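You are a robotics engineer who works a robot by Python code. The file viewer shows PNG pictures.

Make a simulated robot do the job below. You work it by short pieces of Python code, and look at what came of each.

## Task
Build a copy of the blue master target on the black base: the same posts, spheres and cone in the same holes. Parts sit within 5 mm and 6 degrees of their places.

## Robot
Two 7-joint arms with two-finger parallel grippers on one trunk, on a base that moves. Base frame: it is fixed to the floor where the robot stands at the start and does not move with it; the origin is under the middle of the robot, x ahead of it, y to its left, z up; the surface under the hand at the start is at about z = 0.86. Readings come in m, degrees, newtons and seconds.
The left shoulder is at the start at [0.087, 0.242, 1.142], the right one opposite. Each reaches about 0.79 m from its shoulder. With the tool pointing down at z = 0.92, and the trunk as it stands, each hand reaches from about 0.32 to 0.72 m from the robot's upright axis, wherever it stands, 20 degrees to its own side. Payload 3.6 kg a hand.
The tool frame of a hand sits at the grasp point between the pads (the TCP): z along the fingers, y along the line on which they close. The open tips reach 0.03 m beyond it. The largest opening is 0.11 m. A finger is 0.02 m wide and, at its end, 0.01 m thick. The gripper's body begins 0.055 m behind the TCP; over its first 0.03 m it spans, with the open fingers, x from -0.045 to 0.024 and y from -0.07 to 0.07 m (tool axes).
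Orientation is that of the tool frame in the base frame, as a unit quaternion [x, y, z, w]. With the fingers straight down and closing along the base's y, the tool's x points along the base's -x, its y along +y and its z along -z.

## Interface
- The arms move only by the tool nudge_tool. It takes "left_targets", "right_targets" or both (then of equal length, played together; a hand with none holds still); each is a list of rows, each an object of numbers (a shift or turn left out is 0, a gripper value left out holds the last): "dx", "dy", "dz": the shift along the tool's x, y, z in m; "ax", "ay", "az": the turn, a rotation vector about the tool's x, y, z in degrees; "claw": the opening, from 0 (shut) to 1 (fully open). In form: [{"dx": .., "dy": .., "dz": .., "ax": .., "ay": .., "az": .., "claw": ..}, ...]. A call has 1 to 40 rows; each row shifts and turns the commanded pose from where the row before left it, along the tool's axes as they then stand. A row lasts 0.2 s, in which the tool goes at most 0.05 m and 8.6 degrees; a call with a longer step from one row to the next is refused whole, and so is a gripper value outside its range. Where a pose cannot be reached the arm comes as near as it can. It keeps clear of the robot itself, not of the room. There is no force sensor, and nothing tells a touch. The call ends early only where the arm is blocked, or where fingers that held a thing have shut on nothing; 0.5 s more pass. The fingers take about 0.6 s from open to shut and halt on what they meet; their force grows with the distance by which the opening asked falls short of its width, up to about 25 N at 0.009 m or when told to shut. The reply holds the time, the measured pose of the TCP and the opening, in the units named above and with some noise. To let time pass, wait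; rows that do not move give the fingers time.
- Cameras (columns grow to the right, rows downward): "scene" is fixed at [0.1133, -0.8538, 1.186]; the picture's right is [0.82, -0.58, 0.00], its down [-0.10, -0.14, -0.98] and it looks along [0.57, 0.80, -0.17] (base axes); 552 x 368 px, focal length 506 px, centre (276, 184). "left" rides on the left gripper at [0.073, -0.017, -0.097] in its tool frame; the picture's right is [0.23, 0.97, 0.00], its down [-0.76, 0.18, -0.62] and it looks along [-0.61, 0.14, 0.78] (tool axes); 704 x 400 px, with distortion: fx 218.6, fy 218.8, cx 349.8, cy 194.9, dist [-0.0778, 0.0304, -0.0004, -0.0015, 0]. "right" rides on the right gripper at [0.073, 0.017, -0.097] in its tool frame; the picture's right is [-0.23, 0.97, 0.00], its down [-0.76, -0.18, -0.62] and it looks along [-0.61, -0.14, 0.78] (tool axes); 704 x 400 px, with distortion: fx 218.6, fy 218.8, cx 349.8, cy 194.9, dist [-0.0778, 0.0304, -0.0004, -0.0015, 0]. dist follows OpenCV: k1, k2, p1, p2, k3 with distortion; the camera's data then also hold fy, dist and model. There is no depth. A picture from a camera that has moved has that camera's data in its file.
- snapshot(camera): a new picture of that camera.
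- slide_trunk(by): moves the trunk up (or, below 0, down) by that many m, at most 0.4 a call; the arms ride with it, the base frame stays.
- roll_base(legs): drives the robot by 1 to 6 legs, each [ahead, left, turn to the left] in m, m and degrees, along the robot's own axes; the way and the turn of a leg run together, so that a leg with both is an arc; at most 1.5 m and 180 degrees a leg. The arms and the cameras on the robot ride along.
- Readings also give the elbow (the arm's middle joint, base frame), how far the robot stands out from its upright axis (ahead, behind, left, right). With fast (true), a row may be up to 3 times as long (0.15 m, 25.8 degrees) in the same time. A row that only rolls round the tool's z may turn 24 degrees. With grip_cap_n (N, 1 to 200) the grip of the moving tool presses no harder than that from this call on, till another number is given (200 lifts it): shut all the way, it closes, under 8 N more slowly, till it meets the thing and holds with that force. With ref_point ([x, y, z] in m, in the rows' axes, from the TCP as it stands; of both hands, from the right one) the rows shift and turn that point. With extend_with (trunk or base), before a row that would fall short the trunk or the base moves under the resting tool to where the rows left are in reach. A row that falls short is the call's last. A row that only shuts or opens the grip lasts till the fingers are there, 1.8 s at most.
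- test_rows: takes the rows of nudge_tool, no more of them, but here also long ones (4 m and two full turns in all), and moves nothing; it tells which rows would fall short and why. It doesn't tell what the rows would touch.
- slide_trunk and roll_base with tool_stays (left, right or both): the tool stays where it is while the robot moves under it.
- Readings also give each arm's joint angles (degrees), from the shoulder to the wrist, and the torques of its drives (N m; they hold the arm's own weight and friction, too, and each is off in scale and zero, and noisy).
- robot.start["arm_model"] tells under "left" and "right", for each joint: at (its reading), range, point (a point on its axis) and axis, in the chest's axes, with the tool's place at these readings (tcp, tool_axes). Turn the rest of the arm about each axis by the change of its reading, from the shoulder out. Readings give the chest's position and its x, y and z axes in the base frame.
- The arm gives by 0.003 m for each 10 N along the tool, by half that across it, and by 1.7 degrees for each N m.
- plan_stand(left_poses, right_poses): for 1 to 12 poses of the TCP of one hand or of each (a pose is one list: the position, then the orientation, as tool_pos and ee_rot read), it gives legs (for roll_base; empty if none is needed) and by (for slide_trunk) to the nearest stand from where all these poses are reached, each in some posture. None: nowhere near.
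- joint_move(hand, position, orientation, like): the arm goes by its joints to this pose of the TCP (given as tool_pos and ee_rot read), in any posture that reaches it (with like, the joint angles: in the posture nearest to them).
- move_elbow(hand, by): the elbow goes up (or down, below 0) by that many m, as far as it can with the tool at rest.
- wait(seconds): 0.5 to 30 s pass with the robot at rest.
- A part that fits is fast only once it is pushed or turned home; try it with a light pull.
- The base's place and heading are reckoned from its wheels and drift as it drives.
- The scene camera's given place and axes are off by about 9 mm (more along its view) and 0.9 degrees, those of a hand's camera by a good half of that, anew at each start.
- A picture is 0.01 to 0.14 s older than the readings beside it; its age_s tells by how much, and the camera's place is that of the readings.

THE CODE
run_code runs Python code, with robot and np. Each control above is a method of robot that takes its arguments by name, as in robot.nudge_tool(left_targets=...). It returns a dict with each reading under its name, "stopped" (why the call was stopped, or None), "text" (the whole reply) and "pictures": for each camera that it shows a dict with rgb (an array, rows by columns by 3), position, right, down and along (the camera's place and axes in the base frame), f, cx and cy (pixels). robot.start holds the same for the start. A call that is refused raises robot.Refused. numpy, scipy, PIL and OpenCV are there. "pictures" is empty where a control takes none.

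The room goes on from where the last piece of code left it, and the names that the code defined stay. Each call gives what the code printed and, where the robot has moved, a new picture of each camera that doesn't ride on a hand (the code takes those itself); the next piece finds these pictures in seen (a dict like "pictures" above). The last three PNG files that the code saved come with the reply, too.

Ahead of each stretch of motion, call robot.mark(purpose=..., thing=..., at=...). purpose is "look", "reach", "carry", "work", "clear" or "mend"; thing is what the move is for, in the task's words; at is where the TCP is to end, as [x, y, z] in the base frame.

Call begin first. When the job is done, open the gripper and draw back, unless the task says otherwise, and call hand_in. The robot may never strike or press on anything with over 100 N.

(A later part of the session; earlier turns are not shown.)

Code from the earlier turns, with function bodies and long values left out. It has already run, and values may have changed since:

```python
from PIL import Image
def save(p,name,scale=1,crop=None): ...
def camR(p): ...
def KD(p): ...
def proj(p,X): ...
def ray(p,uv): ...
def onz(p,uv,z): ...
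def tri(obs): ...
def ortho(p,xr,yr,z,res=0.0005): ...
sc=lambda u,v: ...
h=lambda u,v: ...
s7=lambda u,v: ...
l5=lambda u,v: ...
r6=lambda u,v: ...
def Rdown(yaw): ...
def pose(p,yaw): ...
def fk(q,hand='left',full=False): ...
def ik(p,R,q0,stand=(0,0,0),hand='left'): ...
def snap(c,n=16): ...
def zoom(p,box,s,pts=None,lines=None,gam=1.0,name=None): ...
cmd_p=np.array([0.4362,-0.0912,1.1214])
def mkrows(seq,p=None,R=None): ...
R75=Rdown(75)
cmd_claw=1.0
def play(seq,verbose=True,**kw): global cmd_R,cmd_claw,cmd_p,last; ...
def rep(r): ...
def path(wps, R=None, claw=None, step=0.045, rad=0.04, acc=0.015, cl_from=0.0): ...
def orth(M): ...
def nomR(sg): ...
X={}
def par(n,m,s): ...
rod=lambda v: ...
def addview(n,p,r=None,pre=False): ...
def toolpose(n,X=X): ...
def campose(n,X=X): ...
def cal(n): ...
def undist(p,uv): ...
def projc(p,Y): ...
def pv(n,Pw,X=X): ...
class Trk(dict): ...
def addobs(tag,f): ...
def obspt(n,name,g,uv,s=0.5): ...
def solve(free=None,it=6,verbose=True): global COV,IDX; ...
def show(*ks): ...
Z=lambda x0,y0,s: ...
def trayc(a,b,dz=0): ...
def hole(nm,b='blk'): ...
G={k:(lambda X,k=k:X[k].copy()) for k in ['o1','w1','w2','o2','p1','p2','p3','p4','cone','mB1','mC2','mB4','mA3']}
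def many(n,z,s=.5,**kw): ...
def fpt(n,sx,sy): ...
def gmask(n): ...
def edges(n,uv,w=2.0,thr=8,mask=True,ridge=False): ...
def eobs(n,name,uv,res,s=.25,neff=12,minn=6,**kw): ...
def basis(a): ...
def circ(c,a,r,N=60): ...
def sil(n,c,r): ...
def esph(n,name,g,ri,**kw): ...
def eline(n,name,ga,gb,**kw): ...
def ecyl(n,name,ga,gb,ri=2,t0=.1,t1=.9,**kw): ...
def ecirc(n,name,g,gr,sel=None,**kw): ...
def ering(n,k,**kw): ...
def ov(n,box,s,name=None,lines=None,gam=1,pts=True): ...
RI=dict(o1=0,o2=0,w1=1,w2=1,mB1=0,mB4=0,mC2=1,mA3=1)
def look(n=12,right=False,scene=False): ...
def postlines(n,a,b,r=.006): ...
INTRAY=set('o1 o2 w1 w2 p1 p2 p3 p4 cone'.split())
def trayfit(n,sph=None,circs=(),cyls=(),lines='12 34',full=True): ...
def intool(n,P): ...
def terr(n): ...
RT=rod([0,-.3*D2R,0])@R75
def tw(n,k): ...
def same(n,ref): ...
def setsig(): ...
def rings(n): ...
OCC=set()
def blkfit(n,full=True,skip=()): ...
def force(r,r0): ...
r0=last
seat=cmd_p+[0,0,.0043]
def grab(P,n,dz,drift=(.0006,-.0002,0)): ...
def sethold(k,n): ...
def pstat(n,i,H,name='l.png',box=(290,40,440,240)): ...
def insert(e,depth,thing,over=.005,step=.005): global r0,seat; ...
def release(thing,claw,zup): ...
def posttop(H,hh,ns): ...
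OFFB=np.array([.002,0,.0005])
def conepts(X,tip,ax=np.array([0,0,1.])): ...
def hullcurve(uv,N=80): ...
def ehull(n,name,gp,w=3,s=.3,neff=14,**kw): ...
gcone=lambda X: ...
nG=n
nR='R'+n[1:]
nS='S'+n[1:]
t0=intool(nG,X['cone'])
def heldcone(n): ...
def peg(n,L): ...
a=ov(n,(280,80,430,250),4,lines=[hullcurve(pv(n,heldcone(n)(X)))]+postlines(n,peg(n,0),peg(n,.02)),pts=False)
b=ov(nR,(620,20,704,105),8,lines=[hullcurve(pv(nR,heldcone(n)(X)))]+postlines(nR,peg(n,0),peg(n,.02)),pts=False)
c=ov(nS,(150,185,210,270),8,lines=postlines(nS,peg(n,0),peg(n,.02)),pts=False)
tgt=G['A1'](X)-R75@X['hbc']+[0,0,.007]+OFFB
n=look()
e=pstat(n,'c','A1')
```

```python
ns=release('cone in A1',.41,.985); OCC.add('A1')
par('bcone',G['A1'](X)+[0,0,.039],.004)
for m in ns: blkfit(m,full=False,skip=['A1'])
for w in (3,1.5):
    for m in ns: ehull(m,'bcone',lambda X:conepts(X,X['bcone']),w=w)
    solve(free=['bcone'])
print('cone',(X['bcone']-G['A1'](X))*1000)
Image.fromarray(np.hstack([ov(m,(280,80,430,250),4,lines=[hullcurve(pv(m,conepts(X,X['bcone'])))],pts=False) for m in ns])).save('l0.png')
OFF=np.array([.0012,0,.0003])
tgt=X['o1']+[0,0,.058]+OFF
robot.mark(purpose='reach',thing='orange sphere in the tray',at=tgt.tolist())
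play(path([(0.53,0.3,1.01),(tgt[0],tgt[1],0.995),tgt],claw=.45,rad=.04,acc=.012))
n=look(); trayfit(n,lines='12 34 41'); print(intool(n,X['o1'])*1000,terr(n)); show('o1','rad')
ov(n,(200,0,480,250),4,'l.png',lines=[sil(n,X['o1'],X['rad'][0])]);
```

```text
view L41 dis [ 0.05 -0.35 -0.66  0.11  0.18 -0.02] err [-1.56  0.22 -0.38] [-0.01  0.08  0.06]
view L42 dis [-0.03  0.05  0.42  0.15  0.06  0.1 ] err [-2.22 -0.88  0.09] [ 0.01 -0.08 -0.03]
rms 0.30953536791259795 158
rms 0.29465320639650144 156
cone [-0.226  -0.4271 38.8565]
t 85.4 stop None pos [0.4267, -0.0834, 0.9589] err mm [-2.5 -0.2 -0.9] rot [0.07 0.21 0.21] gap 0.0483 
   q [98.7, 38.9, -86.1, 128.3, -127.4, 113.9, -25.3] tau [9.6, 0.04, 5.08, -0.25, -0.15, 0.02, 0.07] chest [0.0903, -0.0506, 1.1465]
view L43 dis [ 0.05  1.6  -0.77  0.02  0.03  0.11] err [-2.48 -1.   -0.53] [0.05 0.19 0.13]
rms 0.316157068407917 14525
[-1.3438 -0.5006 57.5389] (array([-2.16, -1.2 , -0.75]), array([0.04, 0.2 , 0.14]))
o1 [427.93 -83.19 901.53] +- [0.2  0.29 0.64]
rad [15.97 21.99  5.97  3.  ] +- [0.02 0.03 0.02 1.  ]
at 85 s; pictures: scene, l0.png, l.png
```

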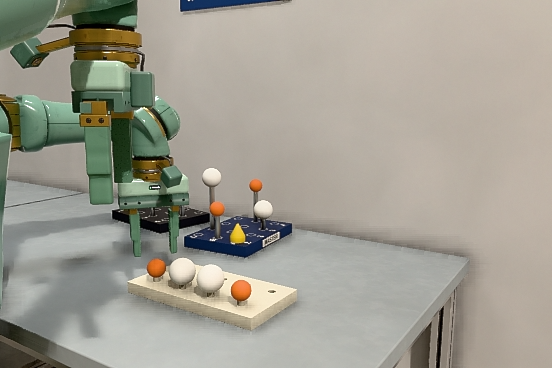

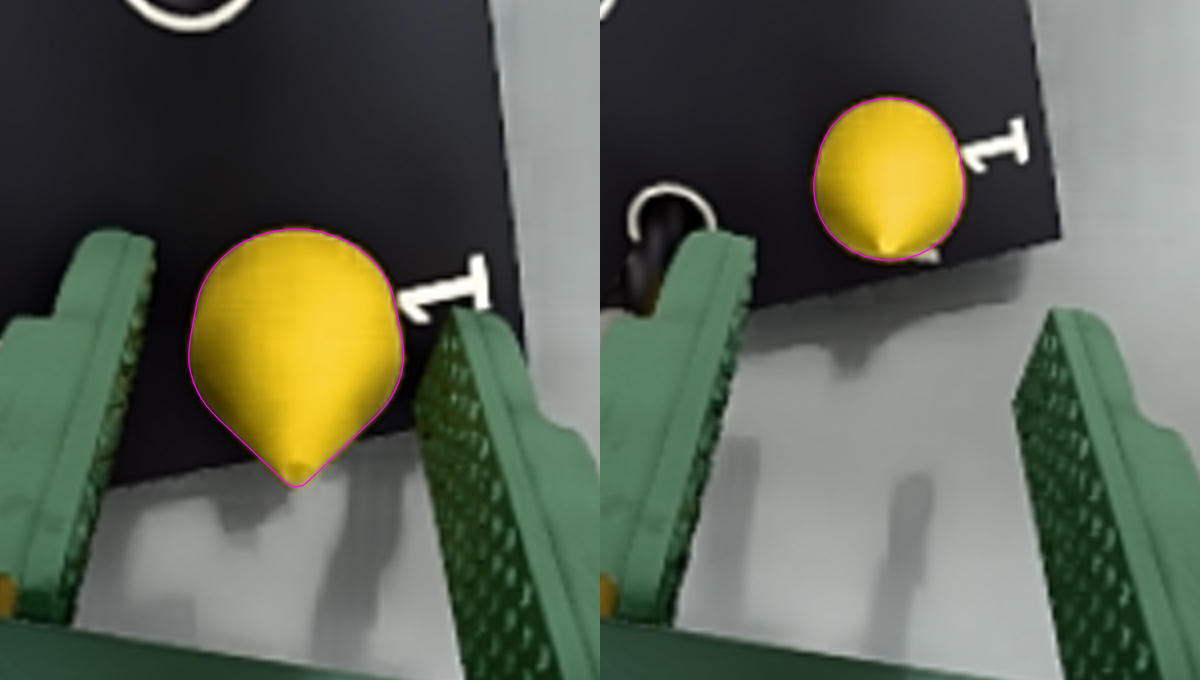

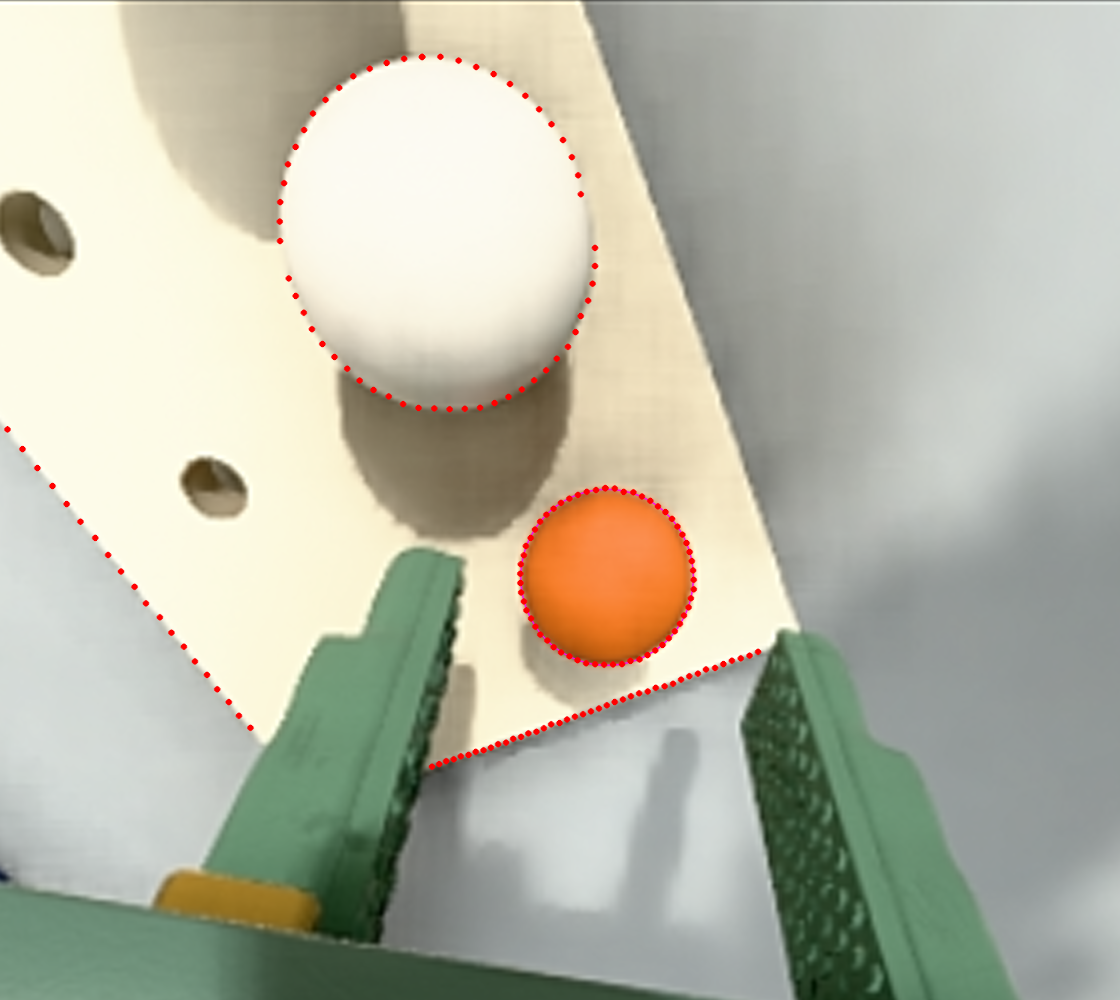

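```python
def heldfit(n,k,tag=None):
    hk='h'+k+(tag or ''); 
    if tag: par(hk,X['h'+k],[.002,.002,.002])
    for w in (3,1.5):
        esph(n,hk,tw(n,hk),RI[k],w=w); solve(free=[hk],verbose=False)
    print(hk,X[hk]*1000); return hk
def picksphere(k,n,thing,dz=.016,lines='12 34 41'):
    tgt,seq=grab(X[k],n,dz,drift=(0,0,0))
    robot.mark(purpose='reach',thing=thing,at=tgt.tolist())
    play(seq,verbose=False)
    n=look(); trayfit(n,lines=lines); d=X[k]+[0,0,dz]-toolpose(n)[0]; print(d*1000,terr(n))
    a=ov(n,(270,80,440,250),4,lines=[sil(n,X[k],X['rad'][RI[k]])],pts=False)
    assert np.linalg.norm(d)<.003
    p=cmd_p+d*[.8,.8,0]
    play([(p,RT,cmd_claw-.06),(p,RT,0.0)])
    INTRAY.discard(k)
    n=look(); trayfit(n,lines=lines,full=False); t0=intool(n,X[k]); print(t0*1000,terr(n))
    par('h'+k,t0,[.001,.001,.0005]); heldfit(n,k)
    b=ov(n,(270,80,440,250),4,lines=[sil(n,X[k],X['rad'][RI[k]])]); Image.fromarray(np.hstack([a,b])).save('l0.png')
    return n
n=picksphere('o1',n,'orange sphere in the tray')
```

```text
view L44 dis [0.19 0.03 0.16 0.04 0.   0.03] err [-1.68 -0.03 -0.56] [0.04 0.21 0.18]
rms 0.3159132381060677 14665
[-0.8436 -1.4    -0.7744] (array([-1.35,  0.19, -0.02]), array([0.03, 0.2 , 0.17]))
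t 87.6 stop None pos [0.4279, -0.0822, 0.9177] err mm [-1.5  0.9 -0.6] rot [0.18 0.44 0.05] gap 0.0305 
   q [94.1, 39.3, -89.6, 127.8, -131.8, 109.7, -24.1] tau [9.26, 0.25, 5.01, 0.51, -0.39, 0.0, 0.13] chest [0.0901, -0.0506, 1.1465]
view L45 dis [-1.06  0.82 -1.86  0.14  0.24 -0.1 ] err [-0.98  0.5   0.35] [0.08 0.27 0.12]
[ 0.005   0.3833 16.8948] (array([-1.15, -0.22,  0.1 ]), array([0.12, 0.28, 0.12]))
ho1 [ 0.4779  0.0643 16.8105]
at 88 s; pictures: scene, l0.png
```

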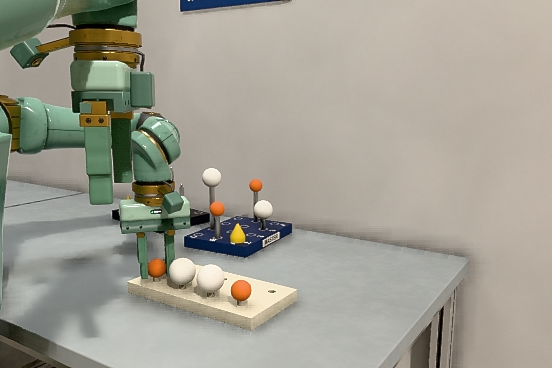

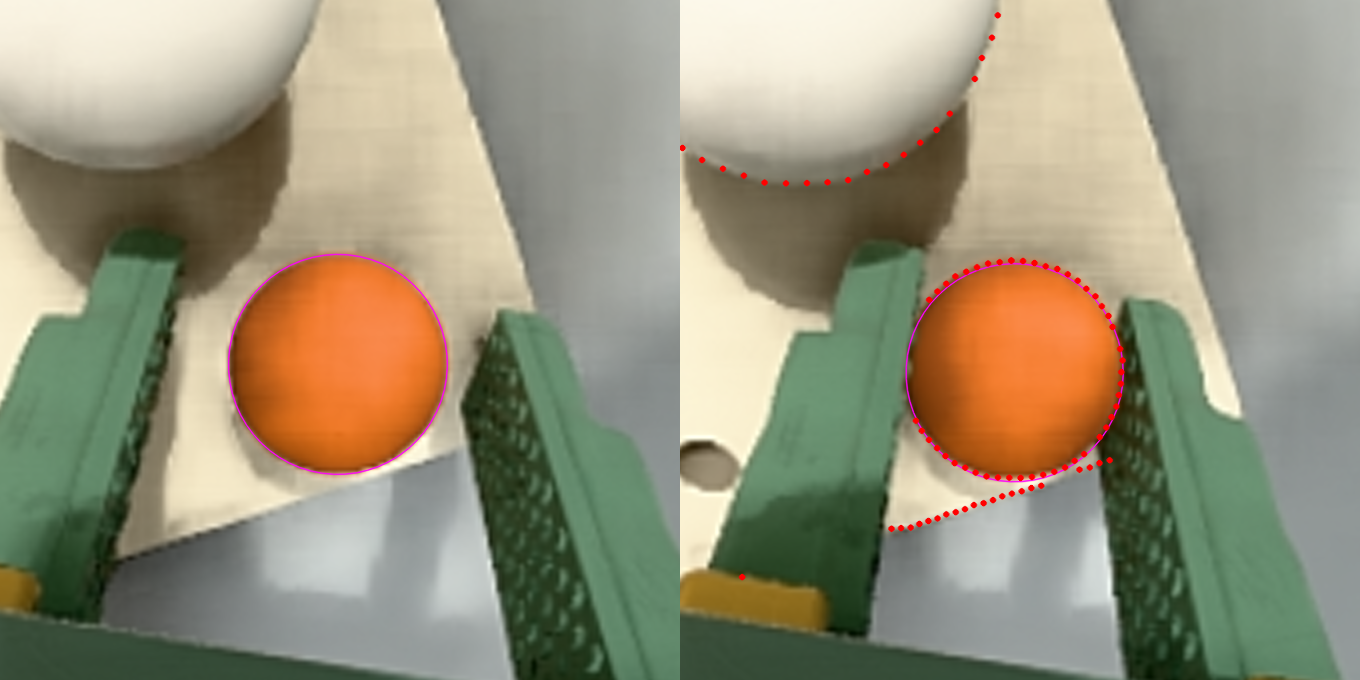

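```python
HH=dict(A3=.025,B1=.05,B4=.075,C2=.1); SEAT=[.0148,.0212]
def sphtarget(k,H): return G[H](X)+[0,0,HH[H]+SEAT[RI[k]]]
def sstat(n,k,H,full=True):
    blkfit(n,full=full,skip=['A1']+SKIP); hk=heldfit(n,k,n); e=tw(n,hk)(X)-sphtarget(k,H); print('centre-seat',e*1000,terr(n))
    T=G[H](X)+[0,0,HH[H]]
    ov(n,(230,0,500,250),4,'l.png',lines=[sil(n,tw(n,hk)(X),X['rad'][RI[k]])]+rings(n)+postlines(n,G[H](X),T)+postlines(n,T,T+[0,0,.01],.003),pts=False,gam=.7); return e
SKIP=[]
OFFB=np.array([.0016,0,.0003])
tgt=sphtarget('o1','B1')-R75@X['ho1']+[0,0,.017]+OFFB
robot.mark(purpose='carry',thing='orange sphere to the post in B1',at=tgt.tolist())
play(path([(cmd_p[0],cmd_p[1],1.0),(0.54,0.28,1.025),(tgt[0],tgt[1],1.025),tgt],rad=.04,acc=.007))
n=look(right=True,scene=True); e=sstat(n,'o1','B1')
a=ov('R'+n[1:],(540,5,630,75),8); b=ov('S'+n[1:],(120,240,210,310),8); Image.fromarray(np.hstack([a,b])).save('r.png')
```

```text
t 92.3 stop None pos [0.6171, 0.4611, 0.984] err mm [ 0.7 -3.  -0. ] rot [ 0.02  0.46 -0.11] gap 0.0305 
   q [98.1, 103.0, -81.9, 78.3, -130.0, 117.4, -141.3] tau [3.29, 1.6, 5.64, 0.18, -0.11, 0.14, 0.2] chest [0.0904, -0.0504, 1.1464]
view L46 dis [ 2.7  -1.19 -1.16 -0.02  0.2  -0.21] err [-0.63 -2.37  0.57] [0.04 0.32 0.04]
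rms 0.31547070984658776 14968
ho1L46 [ 0.6662 -0.0236 16.5293]
centre-seat [ 1.339  -2.4222 18.1777] (array([-0.31, -2.2 ,  0.53]), array([0.04, 0.29, 0.06]))
at 92 s; pictures: scene, l.png, r.png
```

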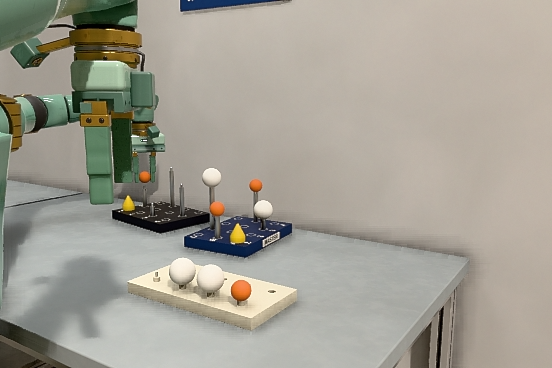

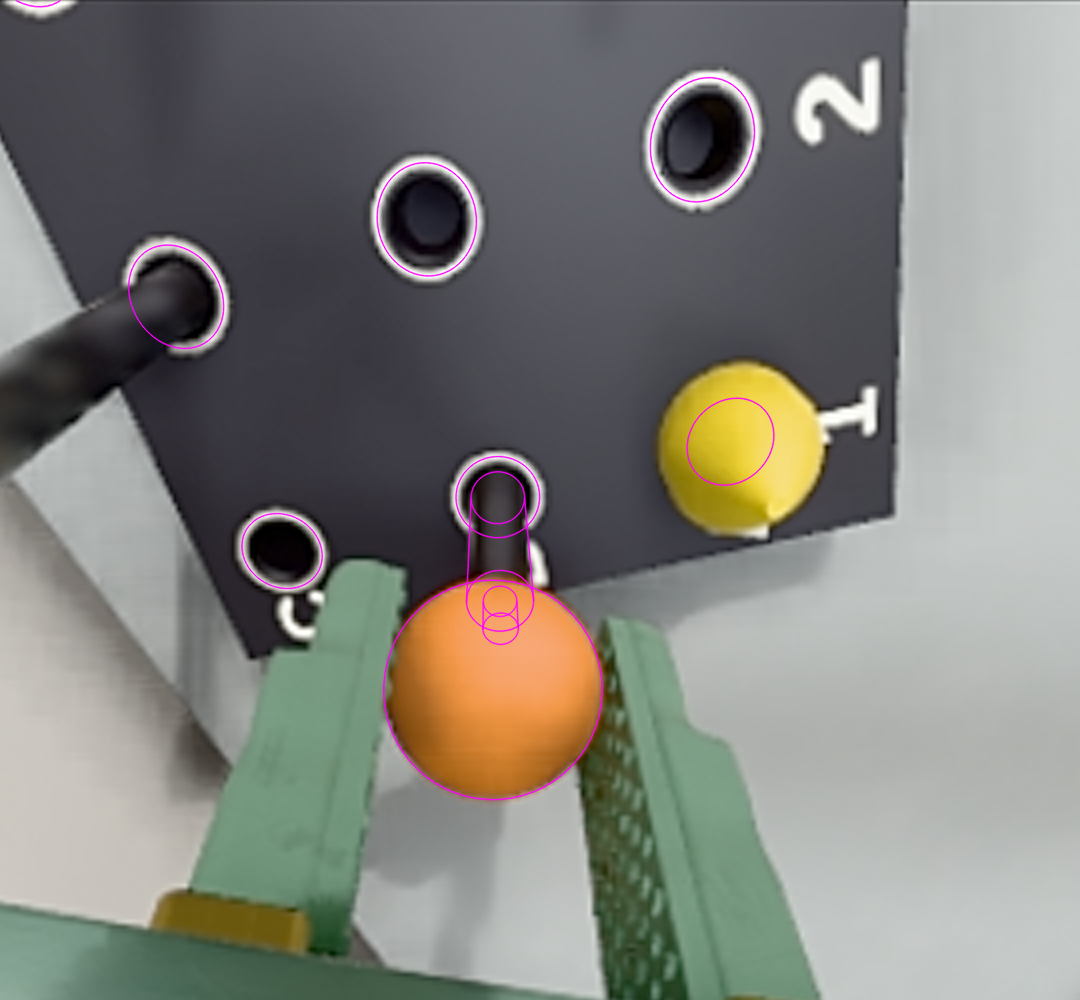

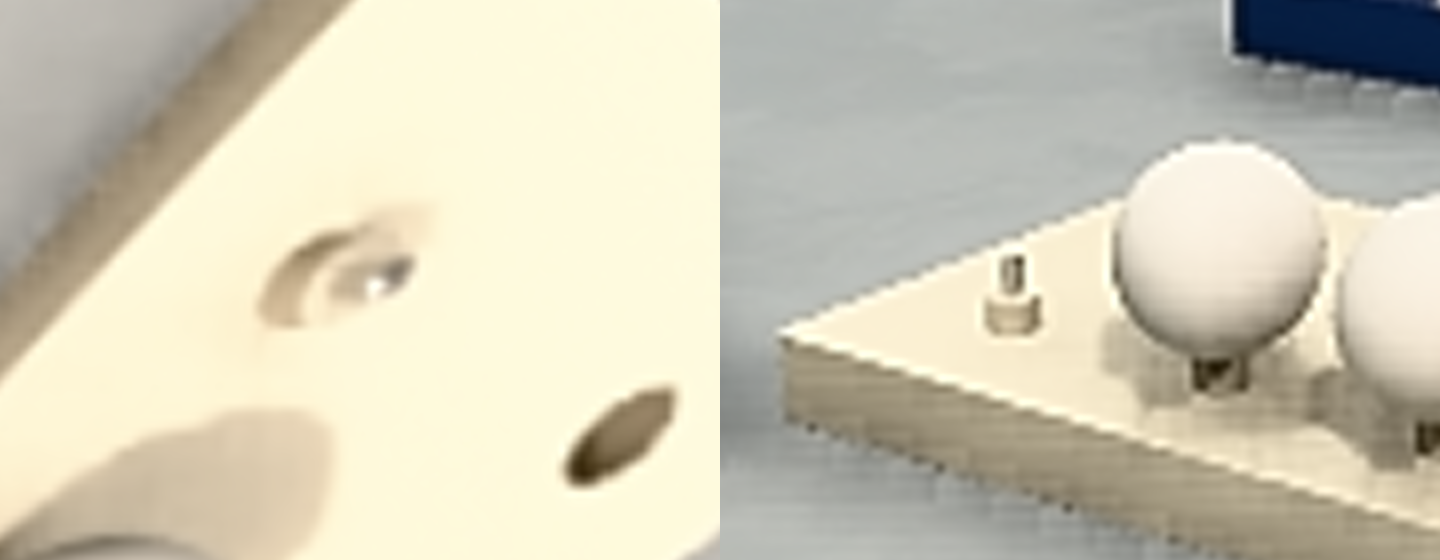

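```python
def trim(e,zrem,thing):
    tgt=cmd_p-e+[0,0,zrem]
    robot.mark(purpose='carry',thing=thing,at=tgt.tolist())
    play(path([tgt],step=.004,acc=.003),verbose=False)
trim(e,.0125,'orange sphere onto the post in B1')
n=look(); e=sstat(n,'o1','B1',False)
```

```text
view L47 dis [ 1.07 -0.94  0.55  0.06  0.24 -0.25] err [-1.28 -1.61 -0.51] [-0.02  0.29  0.06]
ho1L47 [ 0.5952  0.0077 16.5979]
centre-seat [-0.9821  1.4734 11.0561] (array([-1.29, -0.79, -0.85]), array([-0.01,  0.28,  0.06]))
at 93 s; pictures: scene, l.png
```

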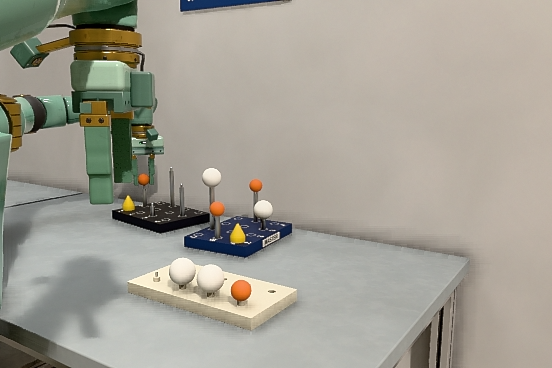

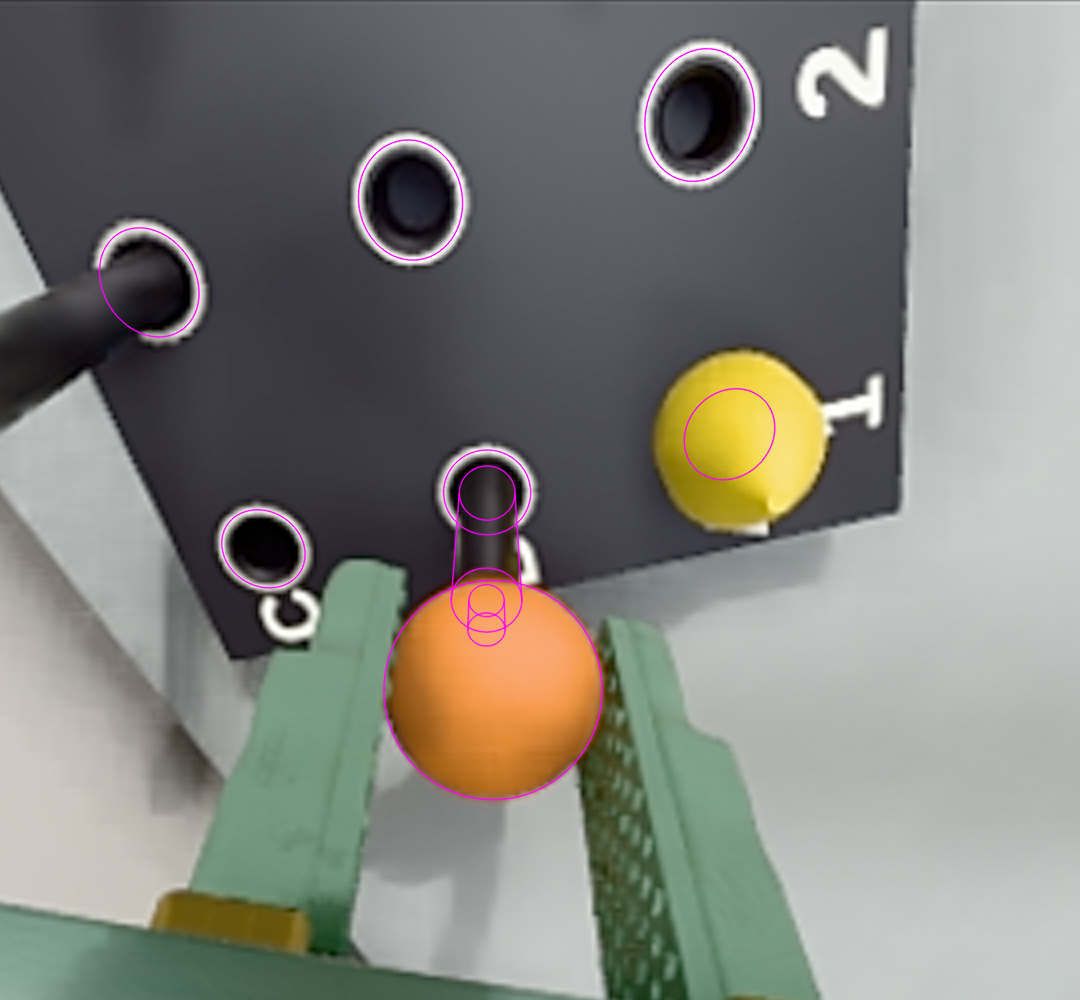

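```python
trim(e*[.55,.55,0],0,'orange sphere onto the post in B1')
n=look(); e=sstat(n,'o1','B1',False)
```

```text
view L48 dis [ 0.85 -1.    0.11  0.03  0.19 -0.01] err [-1.22 -0.57 -0.18] [0.   0.33 0.05]
ho1L48 [ 0.5416  0.0284 16.6759]
centre-seat [-0.6498  1.4613 11.6265] (array([-1.48, -0.05, -0.2 ]), array([0.01, 0.32, 0.09]))
at 94 s; pictures: scene, l.png
```

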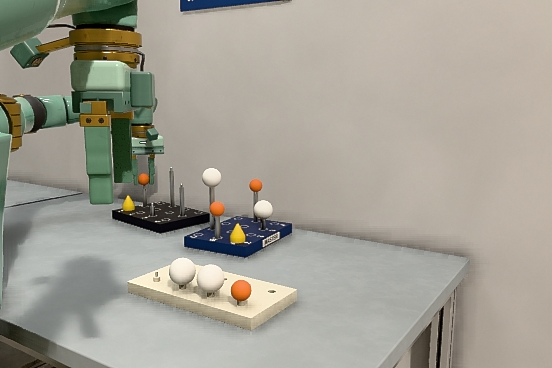

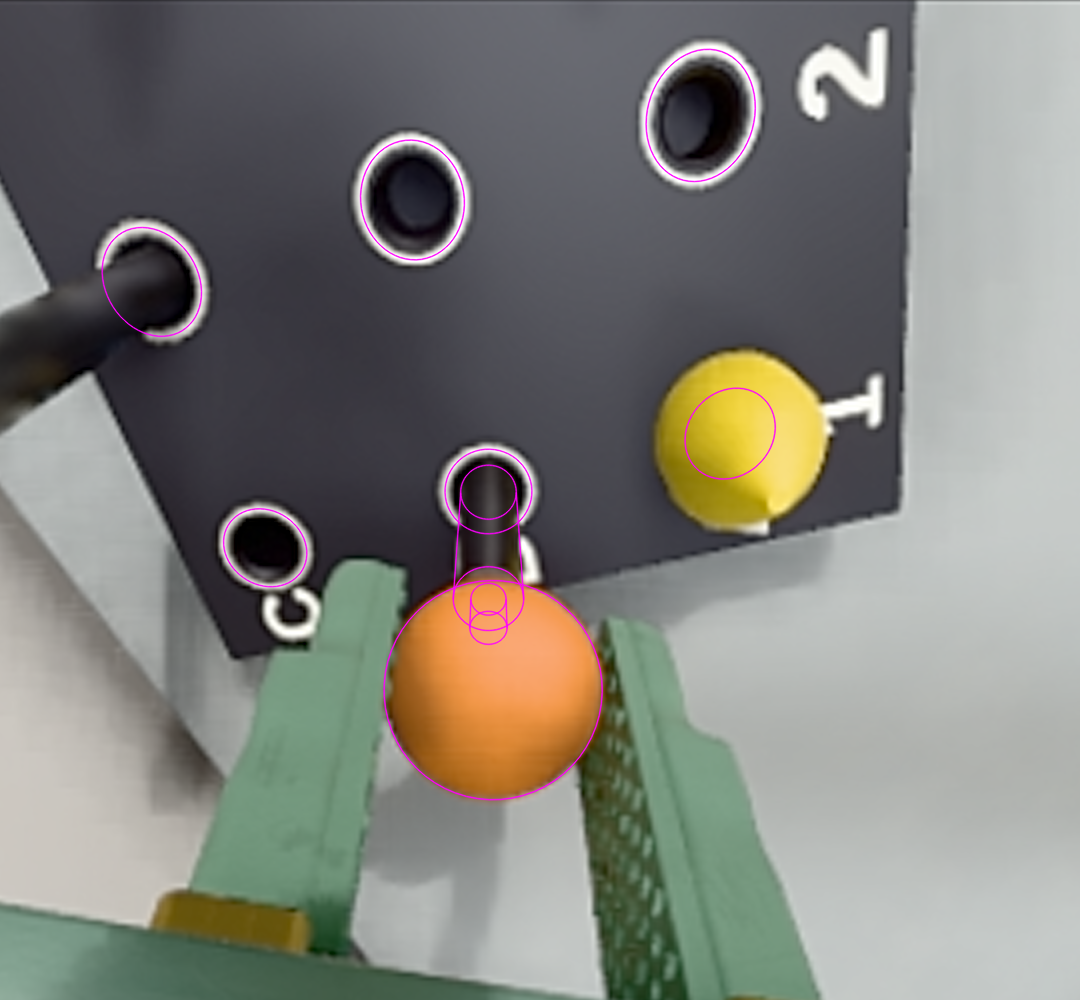

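```python
trim(e*[.9,.95,0],0,'orange sphere onto the post in B1')
n=look(); e=sstat(n,'o1','B1',False); rep(last)
```

```text
view L49 dis [ 0.45  0.17  0.76  0.07  0.21 -0.11] err [-1.8  -0.37  0.69] [-0.03  0.32 -0.03]
ho1L49 [ 0.7332 -0.0471 16.4535]
centre-seat [-0.3158 -0.3138 12.0556] (array([-1.76, -0.23,  0.01]), array([-0.02,  0.29,  0.05]))
t 94.3 stop None pos [0.6146, 0.464, 0.9794] err mm [-1.6 -0.3  1.1] rot [ 0.02  0.46 -0.11] gap 0.0305 
   q [98.0, 103.4, -83.0, 78.4, -128.8, 115.6, -140.7] tau [2.3, 1.7, 5.42, 0.37, -0.17, 0.22, 0.06] chest [0.0903, -0.0504, 1.1464]
at 94 s; pictures: scene, l.png
```

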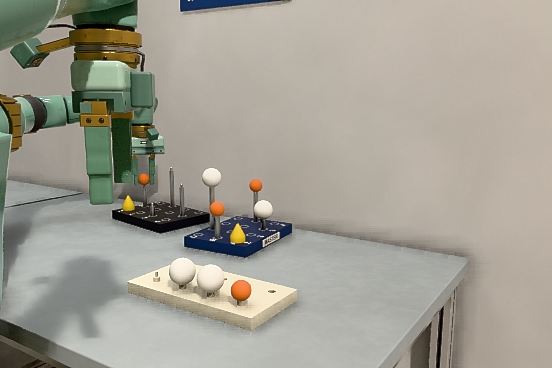

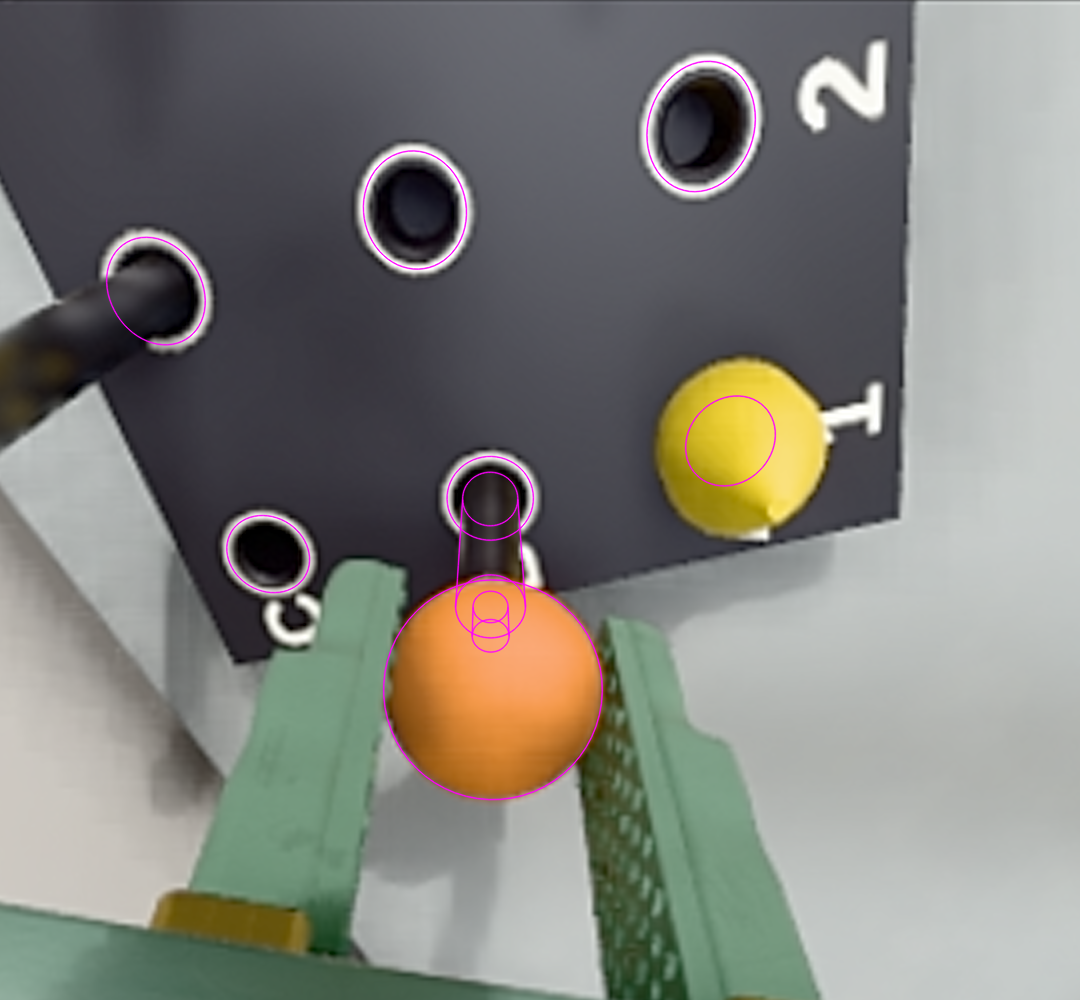

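```python
def seatsphere(e,k,H,thing,gain=.4):
    global seat,r0
    r0=last; seat=cmd_p-e*[gain,gain,1]
    robot.mark(purpose='work',thing=thing,at=seat.tolist())
    play(path([seat+[0,0,.0055]],step=.003,acc=.002),verbose=False)
    n=look(); e=sstat(n,k,H,False); print(force(last,r0))
    if e[2]<.0072:
        play(path([seat-[0,0,.004]],step=.003,acc=.003),verbose=False)
        n=look(); e=sstat(n,k,H,False); print(force(last,r0)); rep(last)
    return n,e
n,e=seatsphere(e,'o1','B1','press orange sphere home on the post in B1')
```

```text
view L50 dis [0.25 0.96 0.17 0.07 0.13 0.1 ] err [-1.42 -1.59 -0.66] [ 0.04  0.28 -0.02]
ho1L50 [ 0.6451 -0.0018 16.5403]
centre-seat [-0.6886 -0.4472  4.9914] (array([-2.24, -0.6 , -0.41]), array([0.06, 0.26, 0.06]))
[ 0.7 -0.1  0.7]
view L51 dis [-0.2  -0.83 -0.11  0.01 -0.02 -0.14] err [-2.7  -0.8   4.18] [0.24 0.36 0.23]
ho1L51 [ 0.62    0.0202 16.5438]
centre-seat [-0.8533 -0.3958  0.0445] (array([-2.37, -0.63,  4.15]), array([0.23, 0.34, 0.16]))
[ 3.9 -1.3 -8.8]
t 96.3 stop None pos [0.6135, 0.4632, 0.9664] err mm [-2.8 -1.2  4.1] rot [0.25 0.35 0.14] gap 0.0305 
   q [98.0, 103.3, -85.4, 78.2, -126.6, 112.4, -138.9] tau [1.33, -0.31, 3.4, 0.58, 0.01, 0.04, 0.18] chest [0.0891, -0.0516, 1.1454]
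at 96 s; pictures: scene, l.png
```

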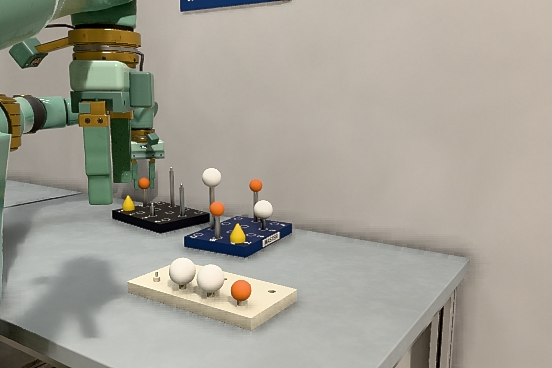

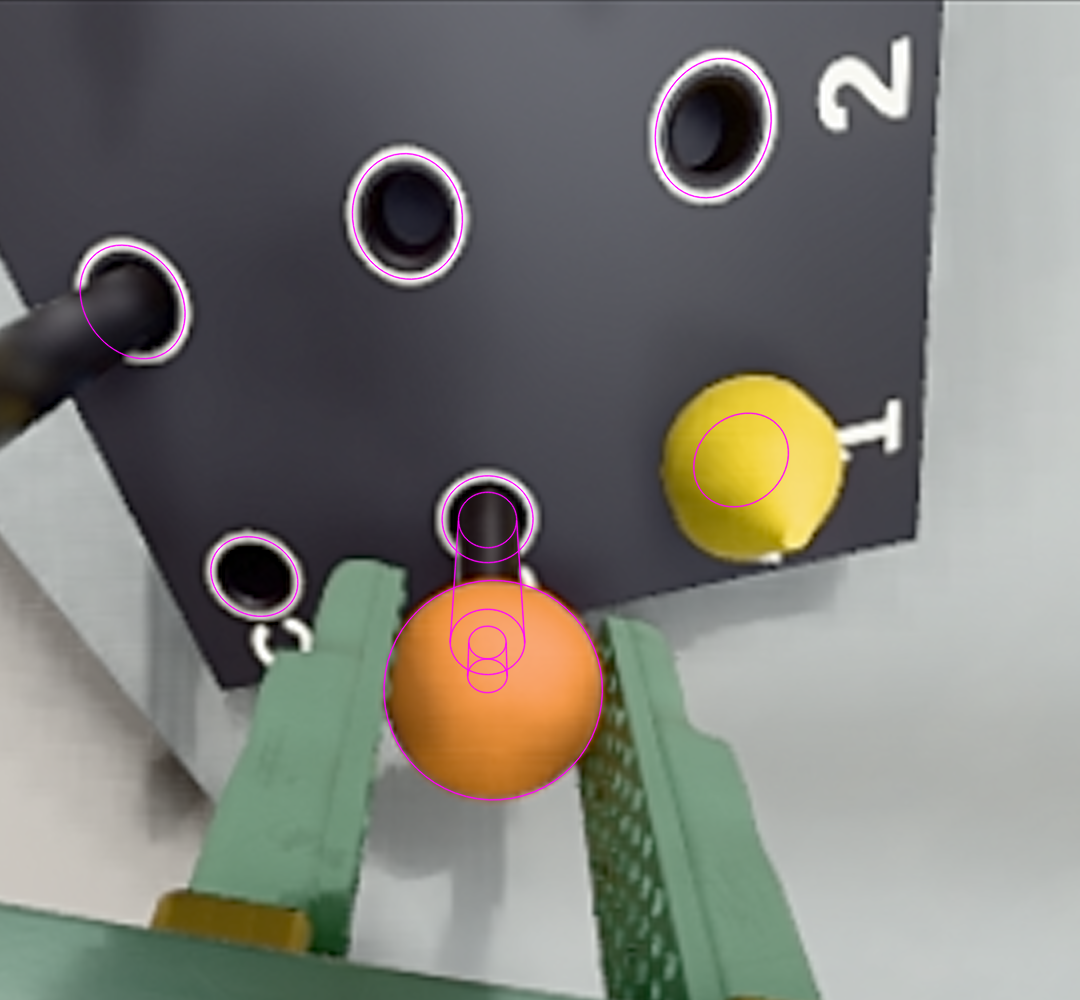

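```python
robot.mark(purpose='work',thing='light pull on the orange sphere on B1',at=(seat+[0,0,.0015]).tolist())
play(path([seat+[0,0,.0015]],step=.003,acc=.002),verbose=False)
n=look(); e=sstat(n,'o1','B1',False); print(force(last,r0))
```

```text
view L52 dis [-0.13 -0.86 -0.18 -0.12 -0.02 -0.14] err [-2.64 -0.78 -1.18] [0.1  0.48 0.14]
ho1L52 [ 0.621   0.0092 16.5548]
centre-seat [-0.8073 -0.36    0.1347] (array([-2.3 , -0.55, -1.25]), array([0.09, 0.45, 0.09]))
[ 3.1 -0.4  1.9]
at 97 s; pictures: scene, l.png
```

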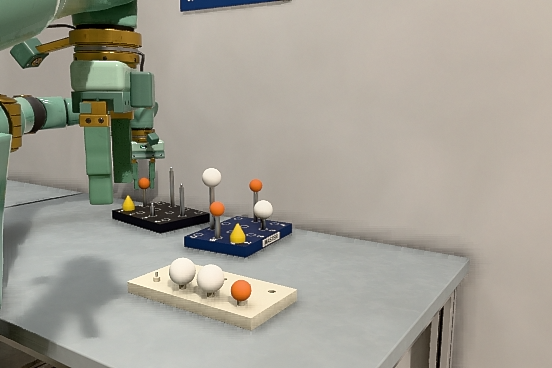

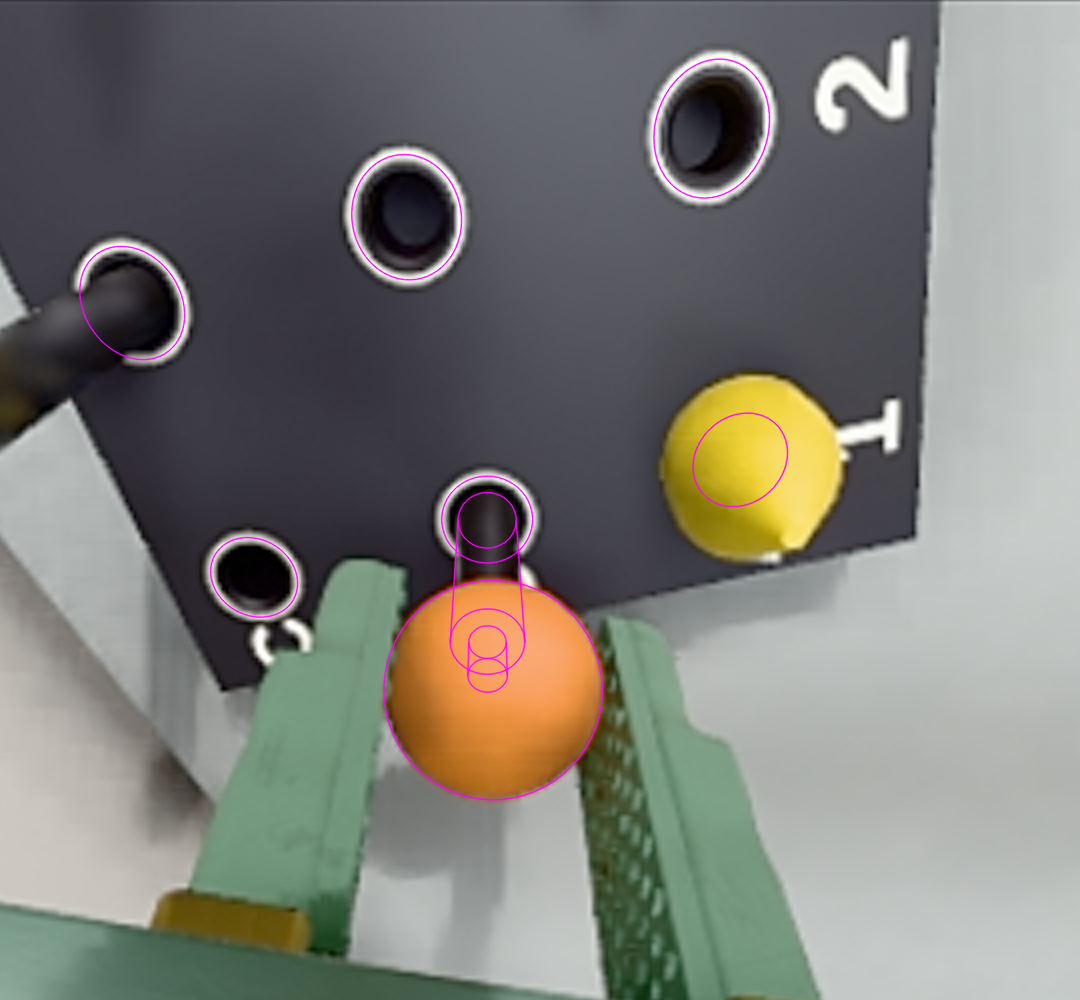

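```python
def placed(k,H,ns):
    b='b'+H; par(b,sphtarget(k,H),.004); G[b]=lambda X:X[b].copy(); RI[b]=RI[k]
    for m in ns: blkfit(m,full=False,skip=['A1']+SKIP)
    for w in (3,1.5):
        for m in ns: esph(m,b,G[b],RI[k],w=w)
        solve(free=[b],verbose=False)
    print(b,(X[b]-G[H](X))*1000,'master',(X['m'+H]-G['h'+H](X))*1000)
    Image.fromarray(np.hstack([ov(m,(270,60,440,250),4,lines=[sil(m,X[b],X['rad'][RI[k]])],pts=False) for m in ns])).save('l1.png')
robot.mark(purpose='clear',thing='orange sphere on B1',at=[cmd_p[0],cmd_p[1],1.02])
play([(cmd_p,RT,.45)],verbose=False); n0=look()
play(path([(cmd_p[0],cmd_p[1],1.02)],step=.03,acc=.012),verbose=False); placed('o1','B1',(n0,look()))
OFF=np.array([.0018,.0003,.0003])
tgt=X['w1']+[0,0,.062]+OFF
robot.mark(purpose='reach',thing='white sphere in the tray',at=tgt.tolist())
play(path([(0.54,0.28,1.025),(tgt[0],tgt[1],1.0),tgt],claw=.55,rad=.04,acc=.012,cl_from=.3))
n=look(); trayfit(n,lines='12 34'); print(intool(n,X['w1'])*1000,terr(n)); show('w1')
ov(n,(200,0,480,250),4,'l.png',lines=[sil(n,X['w1'],X['rad'][1])]);
```

```text
view L53 dis [-1.94  0.25  0.88 -0.03  0.11 -0.02] err [-1.63 -0.04 -0.81] [-0.23  0.17  0.15]
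view L54 dis [ 0.33  0.86 -0.3  -0.11  0.    0.01] err [-1.36  0.86 -0.05] [-0.2   0.09  0.13]
bB1 [ 0.1443 -0.0936 64.992 ] master [-0.0224 -0.1489 65.2385]
t 102.8 stop None pos [0.45, -0.139, 0.9716] err mm [-2.2 -0.5  1.5] rot [0.16 0.28 0.3 ] gap 0.0606 
   q [100.6, 30.0, -86.1, 114.9, -126.7, 115.0, -30.2] tau [10.46, 0.39, 5.8, 0.28, -0.25, 0.08, 0.18] chest [0.0908, -0.0517, 1.146]
view L55 dis [ 1.11  0.84  0.05 -0.1   0.18 -0.02] err [-2.76 -0.91  1.43] [0.23 0.15 0.32]
rms 0.31232924062976364 17023
[-0.6535 -0.4407 64.1056] (array([-2.55, -1.04,  1.7 ]), array([0.23, 0.17, 0.32]))
w1 [ 450.4  -138.78  907.74] +- [0.19 0.26 0.41]
at 103 s; pictures: scene, l1.png, l.png
```

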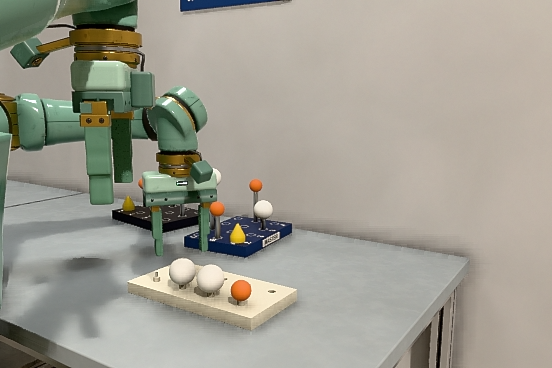

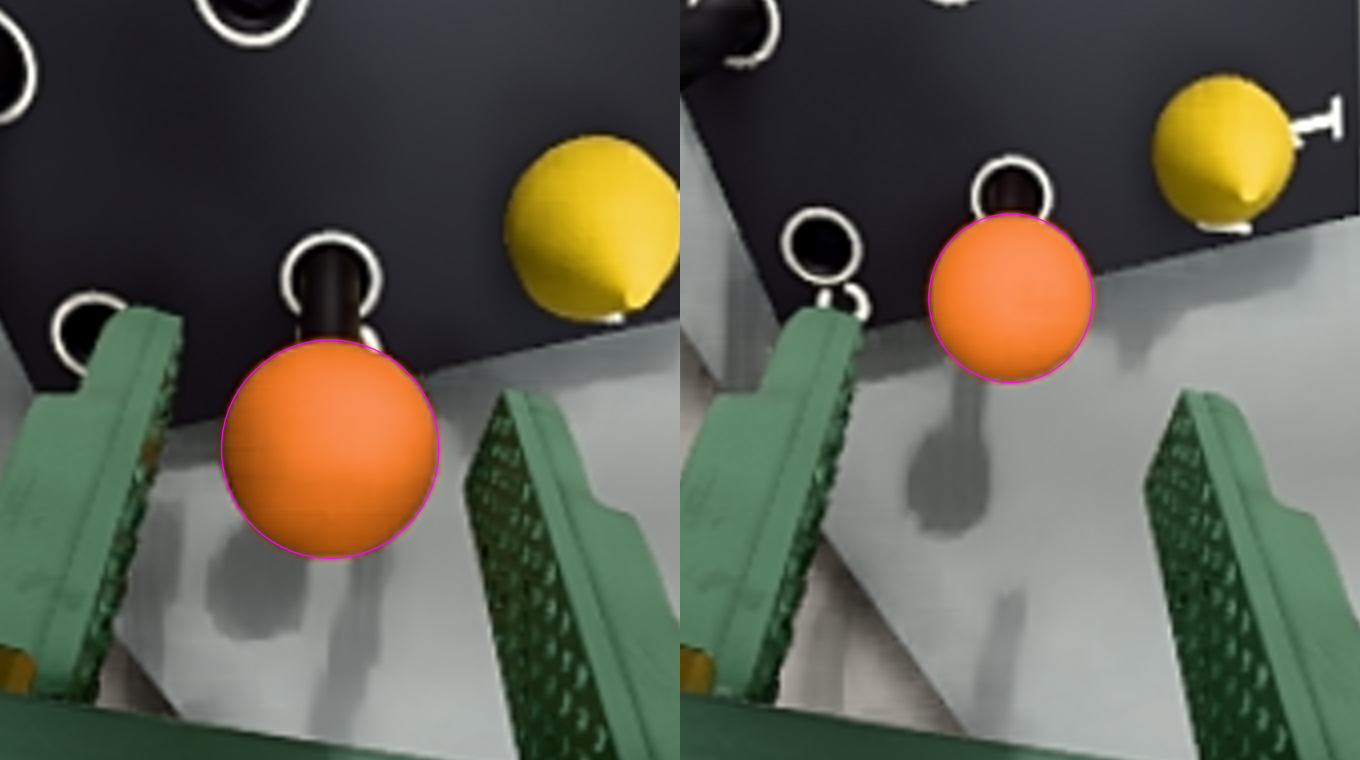

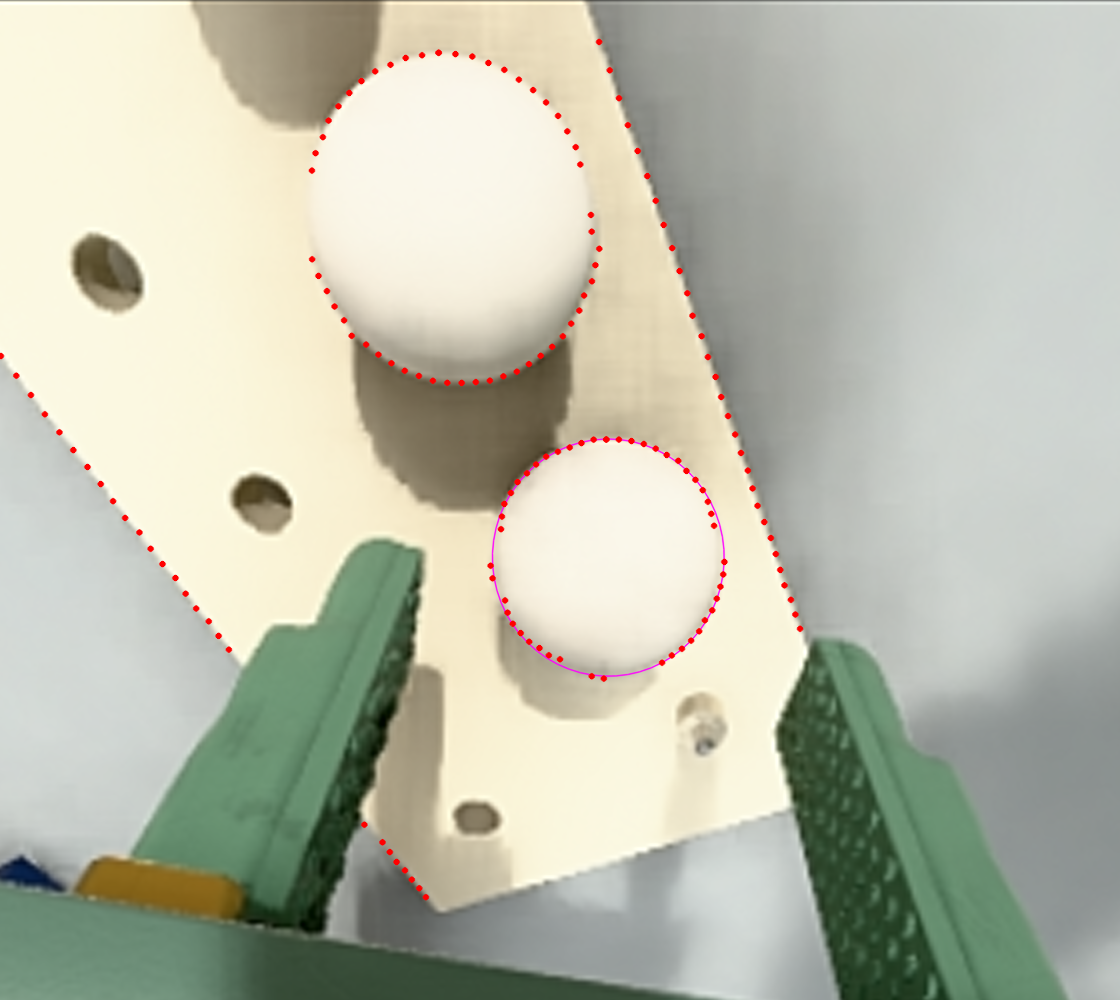

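```python
n=picksphere('w1',n,'white sphere in the tray',lines='12 34')
assert .039<last['left_finger_gap']<.045 and np.linalg.norm(X['hw1'][:2])<.002
OFFB=np.array([.002,-.0003,.0003])
tgt=sphtarget('w1','A3')-R75@X['hw1']+[0,0,.016]+OFFB
robot.mark(purpose='carry',thing='white sphere to the post in A3',at=tgt.tolist())
play(path([(cmd_p[0],cmd_p[1],1.0),(0.535,0.2,1.015),(tgt[0],tgt[1],1.01),tgt],rad=.04,acc=.007))
n=look(); e=sstat(n,'w1','A3')
```

```text
view L56 dis [1.88 0.06 0.2  0.07 0.05 0.04] err [-1.79 -0.79 -0.25] [0.09 0.09 0.27]
rms 0.3126888069312925 17178
[-0.7824 -0.7814  2.4634] (array([-1.75, -0.28, -0.73]), array([0.08, 0.1 , 0.31]))
t 105.5 stop None pos [0.4507, -0.1381, 0.9221] err mm [-1.6  0.3  0.1] rot [0.16 0.28 0.3 ] gap 0.0418 
   q [95.1, 30.3, -89.3, 114.7, -130.8, 109.9, -28.1] tau [10.87, 0.21, 5.7, 0.8, -0.2, 0.11, 0.14] chest [0.0908, -0.0517, 1.146]
view L57 dis [ 0.17  0.17  0.09 -0.08 -0.01  0.02] err [-1.71  0.18  0.01] [0.21 0.29 0.28]
[ 0.2104  0.1429 14.4927] (array([-1.72, -0.32,  0.22]), array([0.2 , 0.3 , 0.28]))
hw1 [-0.2393  0.454  14.1696]
t 109.8 stop None pos [0.5882, 0.3426, 0.9608] err mm [-3.   0.4 -0.8] rot [0.07 0.21 0.21] gap 0.0418 
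   q [105.2, 104.6, -91.6, 104.5, -127.8, 113.4, -114.3] tau [3.28, -0.43, 5.73, 0.56, -0.08, 0.02, 0.16] chest [0.0909, -0.0514, 1.1456]
view L58 dis [-1.79 -0.48 -0.53 -0.03  0.09 -0.02] err [-2.14  0.6  -0.56] [0.09 0.14 0.22]
rms 0.3132775563037564 17537
hw1L58 [ 0.2918  0.2733 13.6697]
centre-seat [-0.2543 -0.452  16.601 ] (array([-2.33,  0.39, -0.32]), array([0.03, 0.14, 0.23]))
at 110 s; pictures: scene, l0.png, l.png
```

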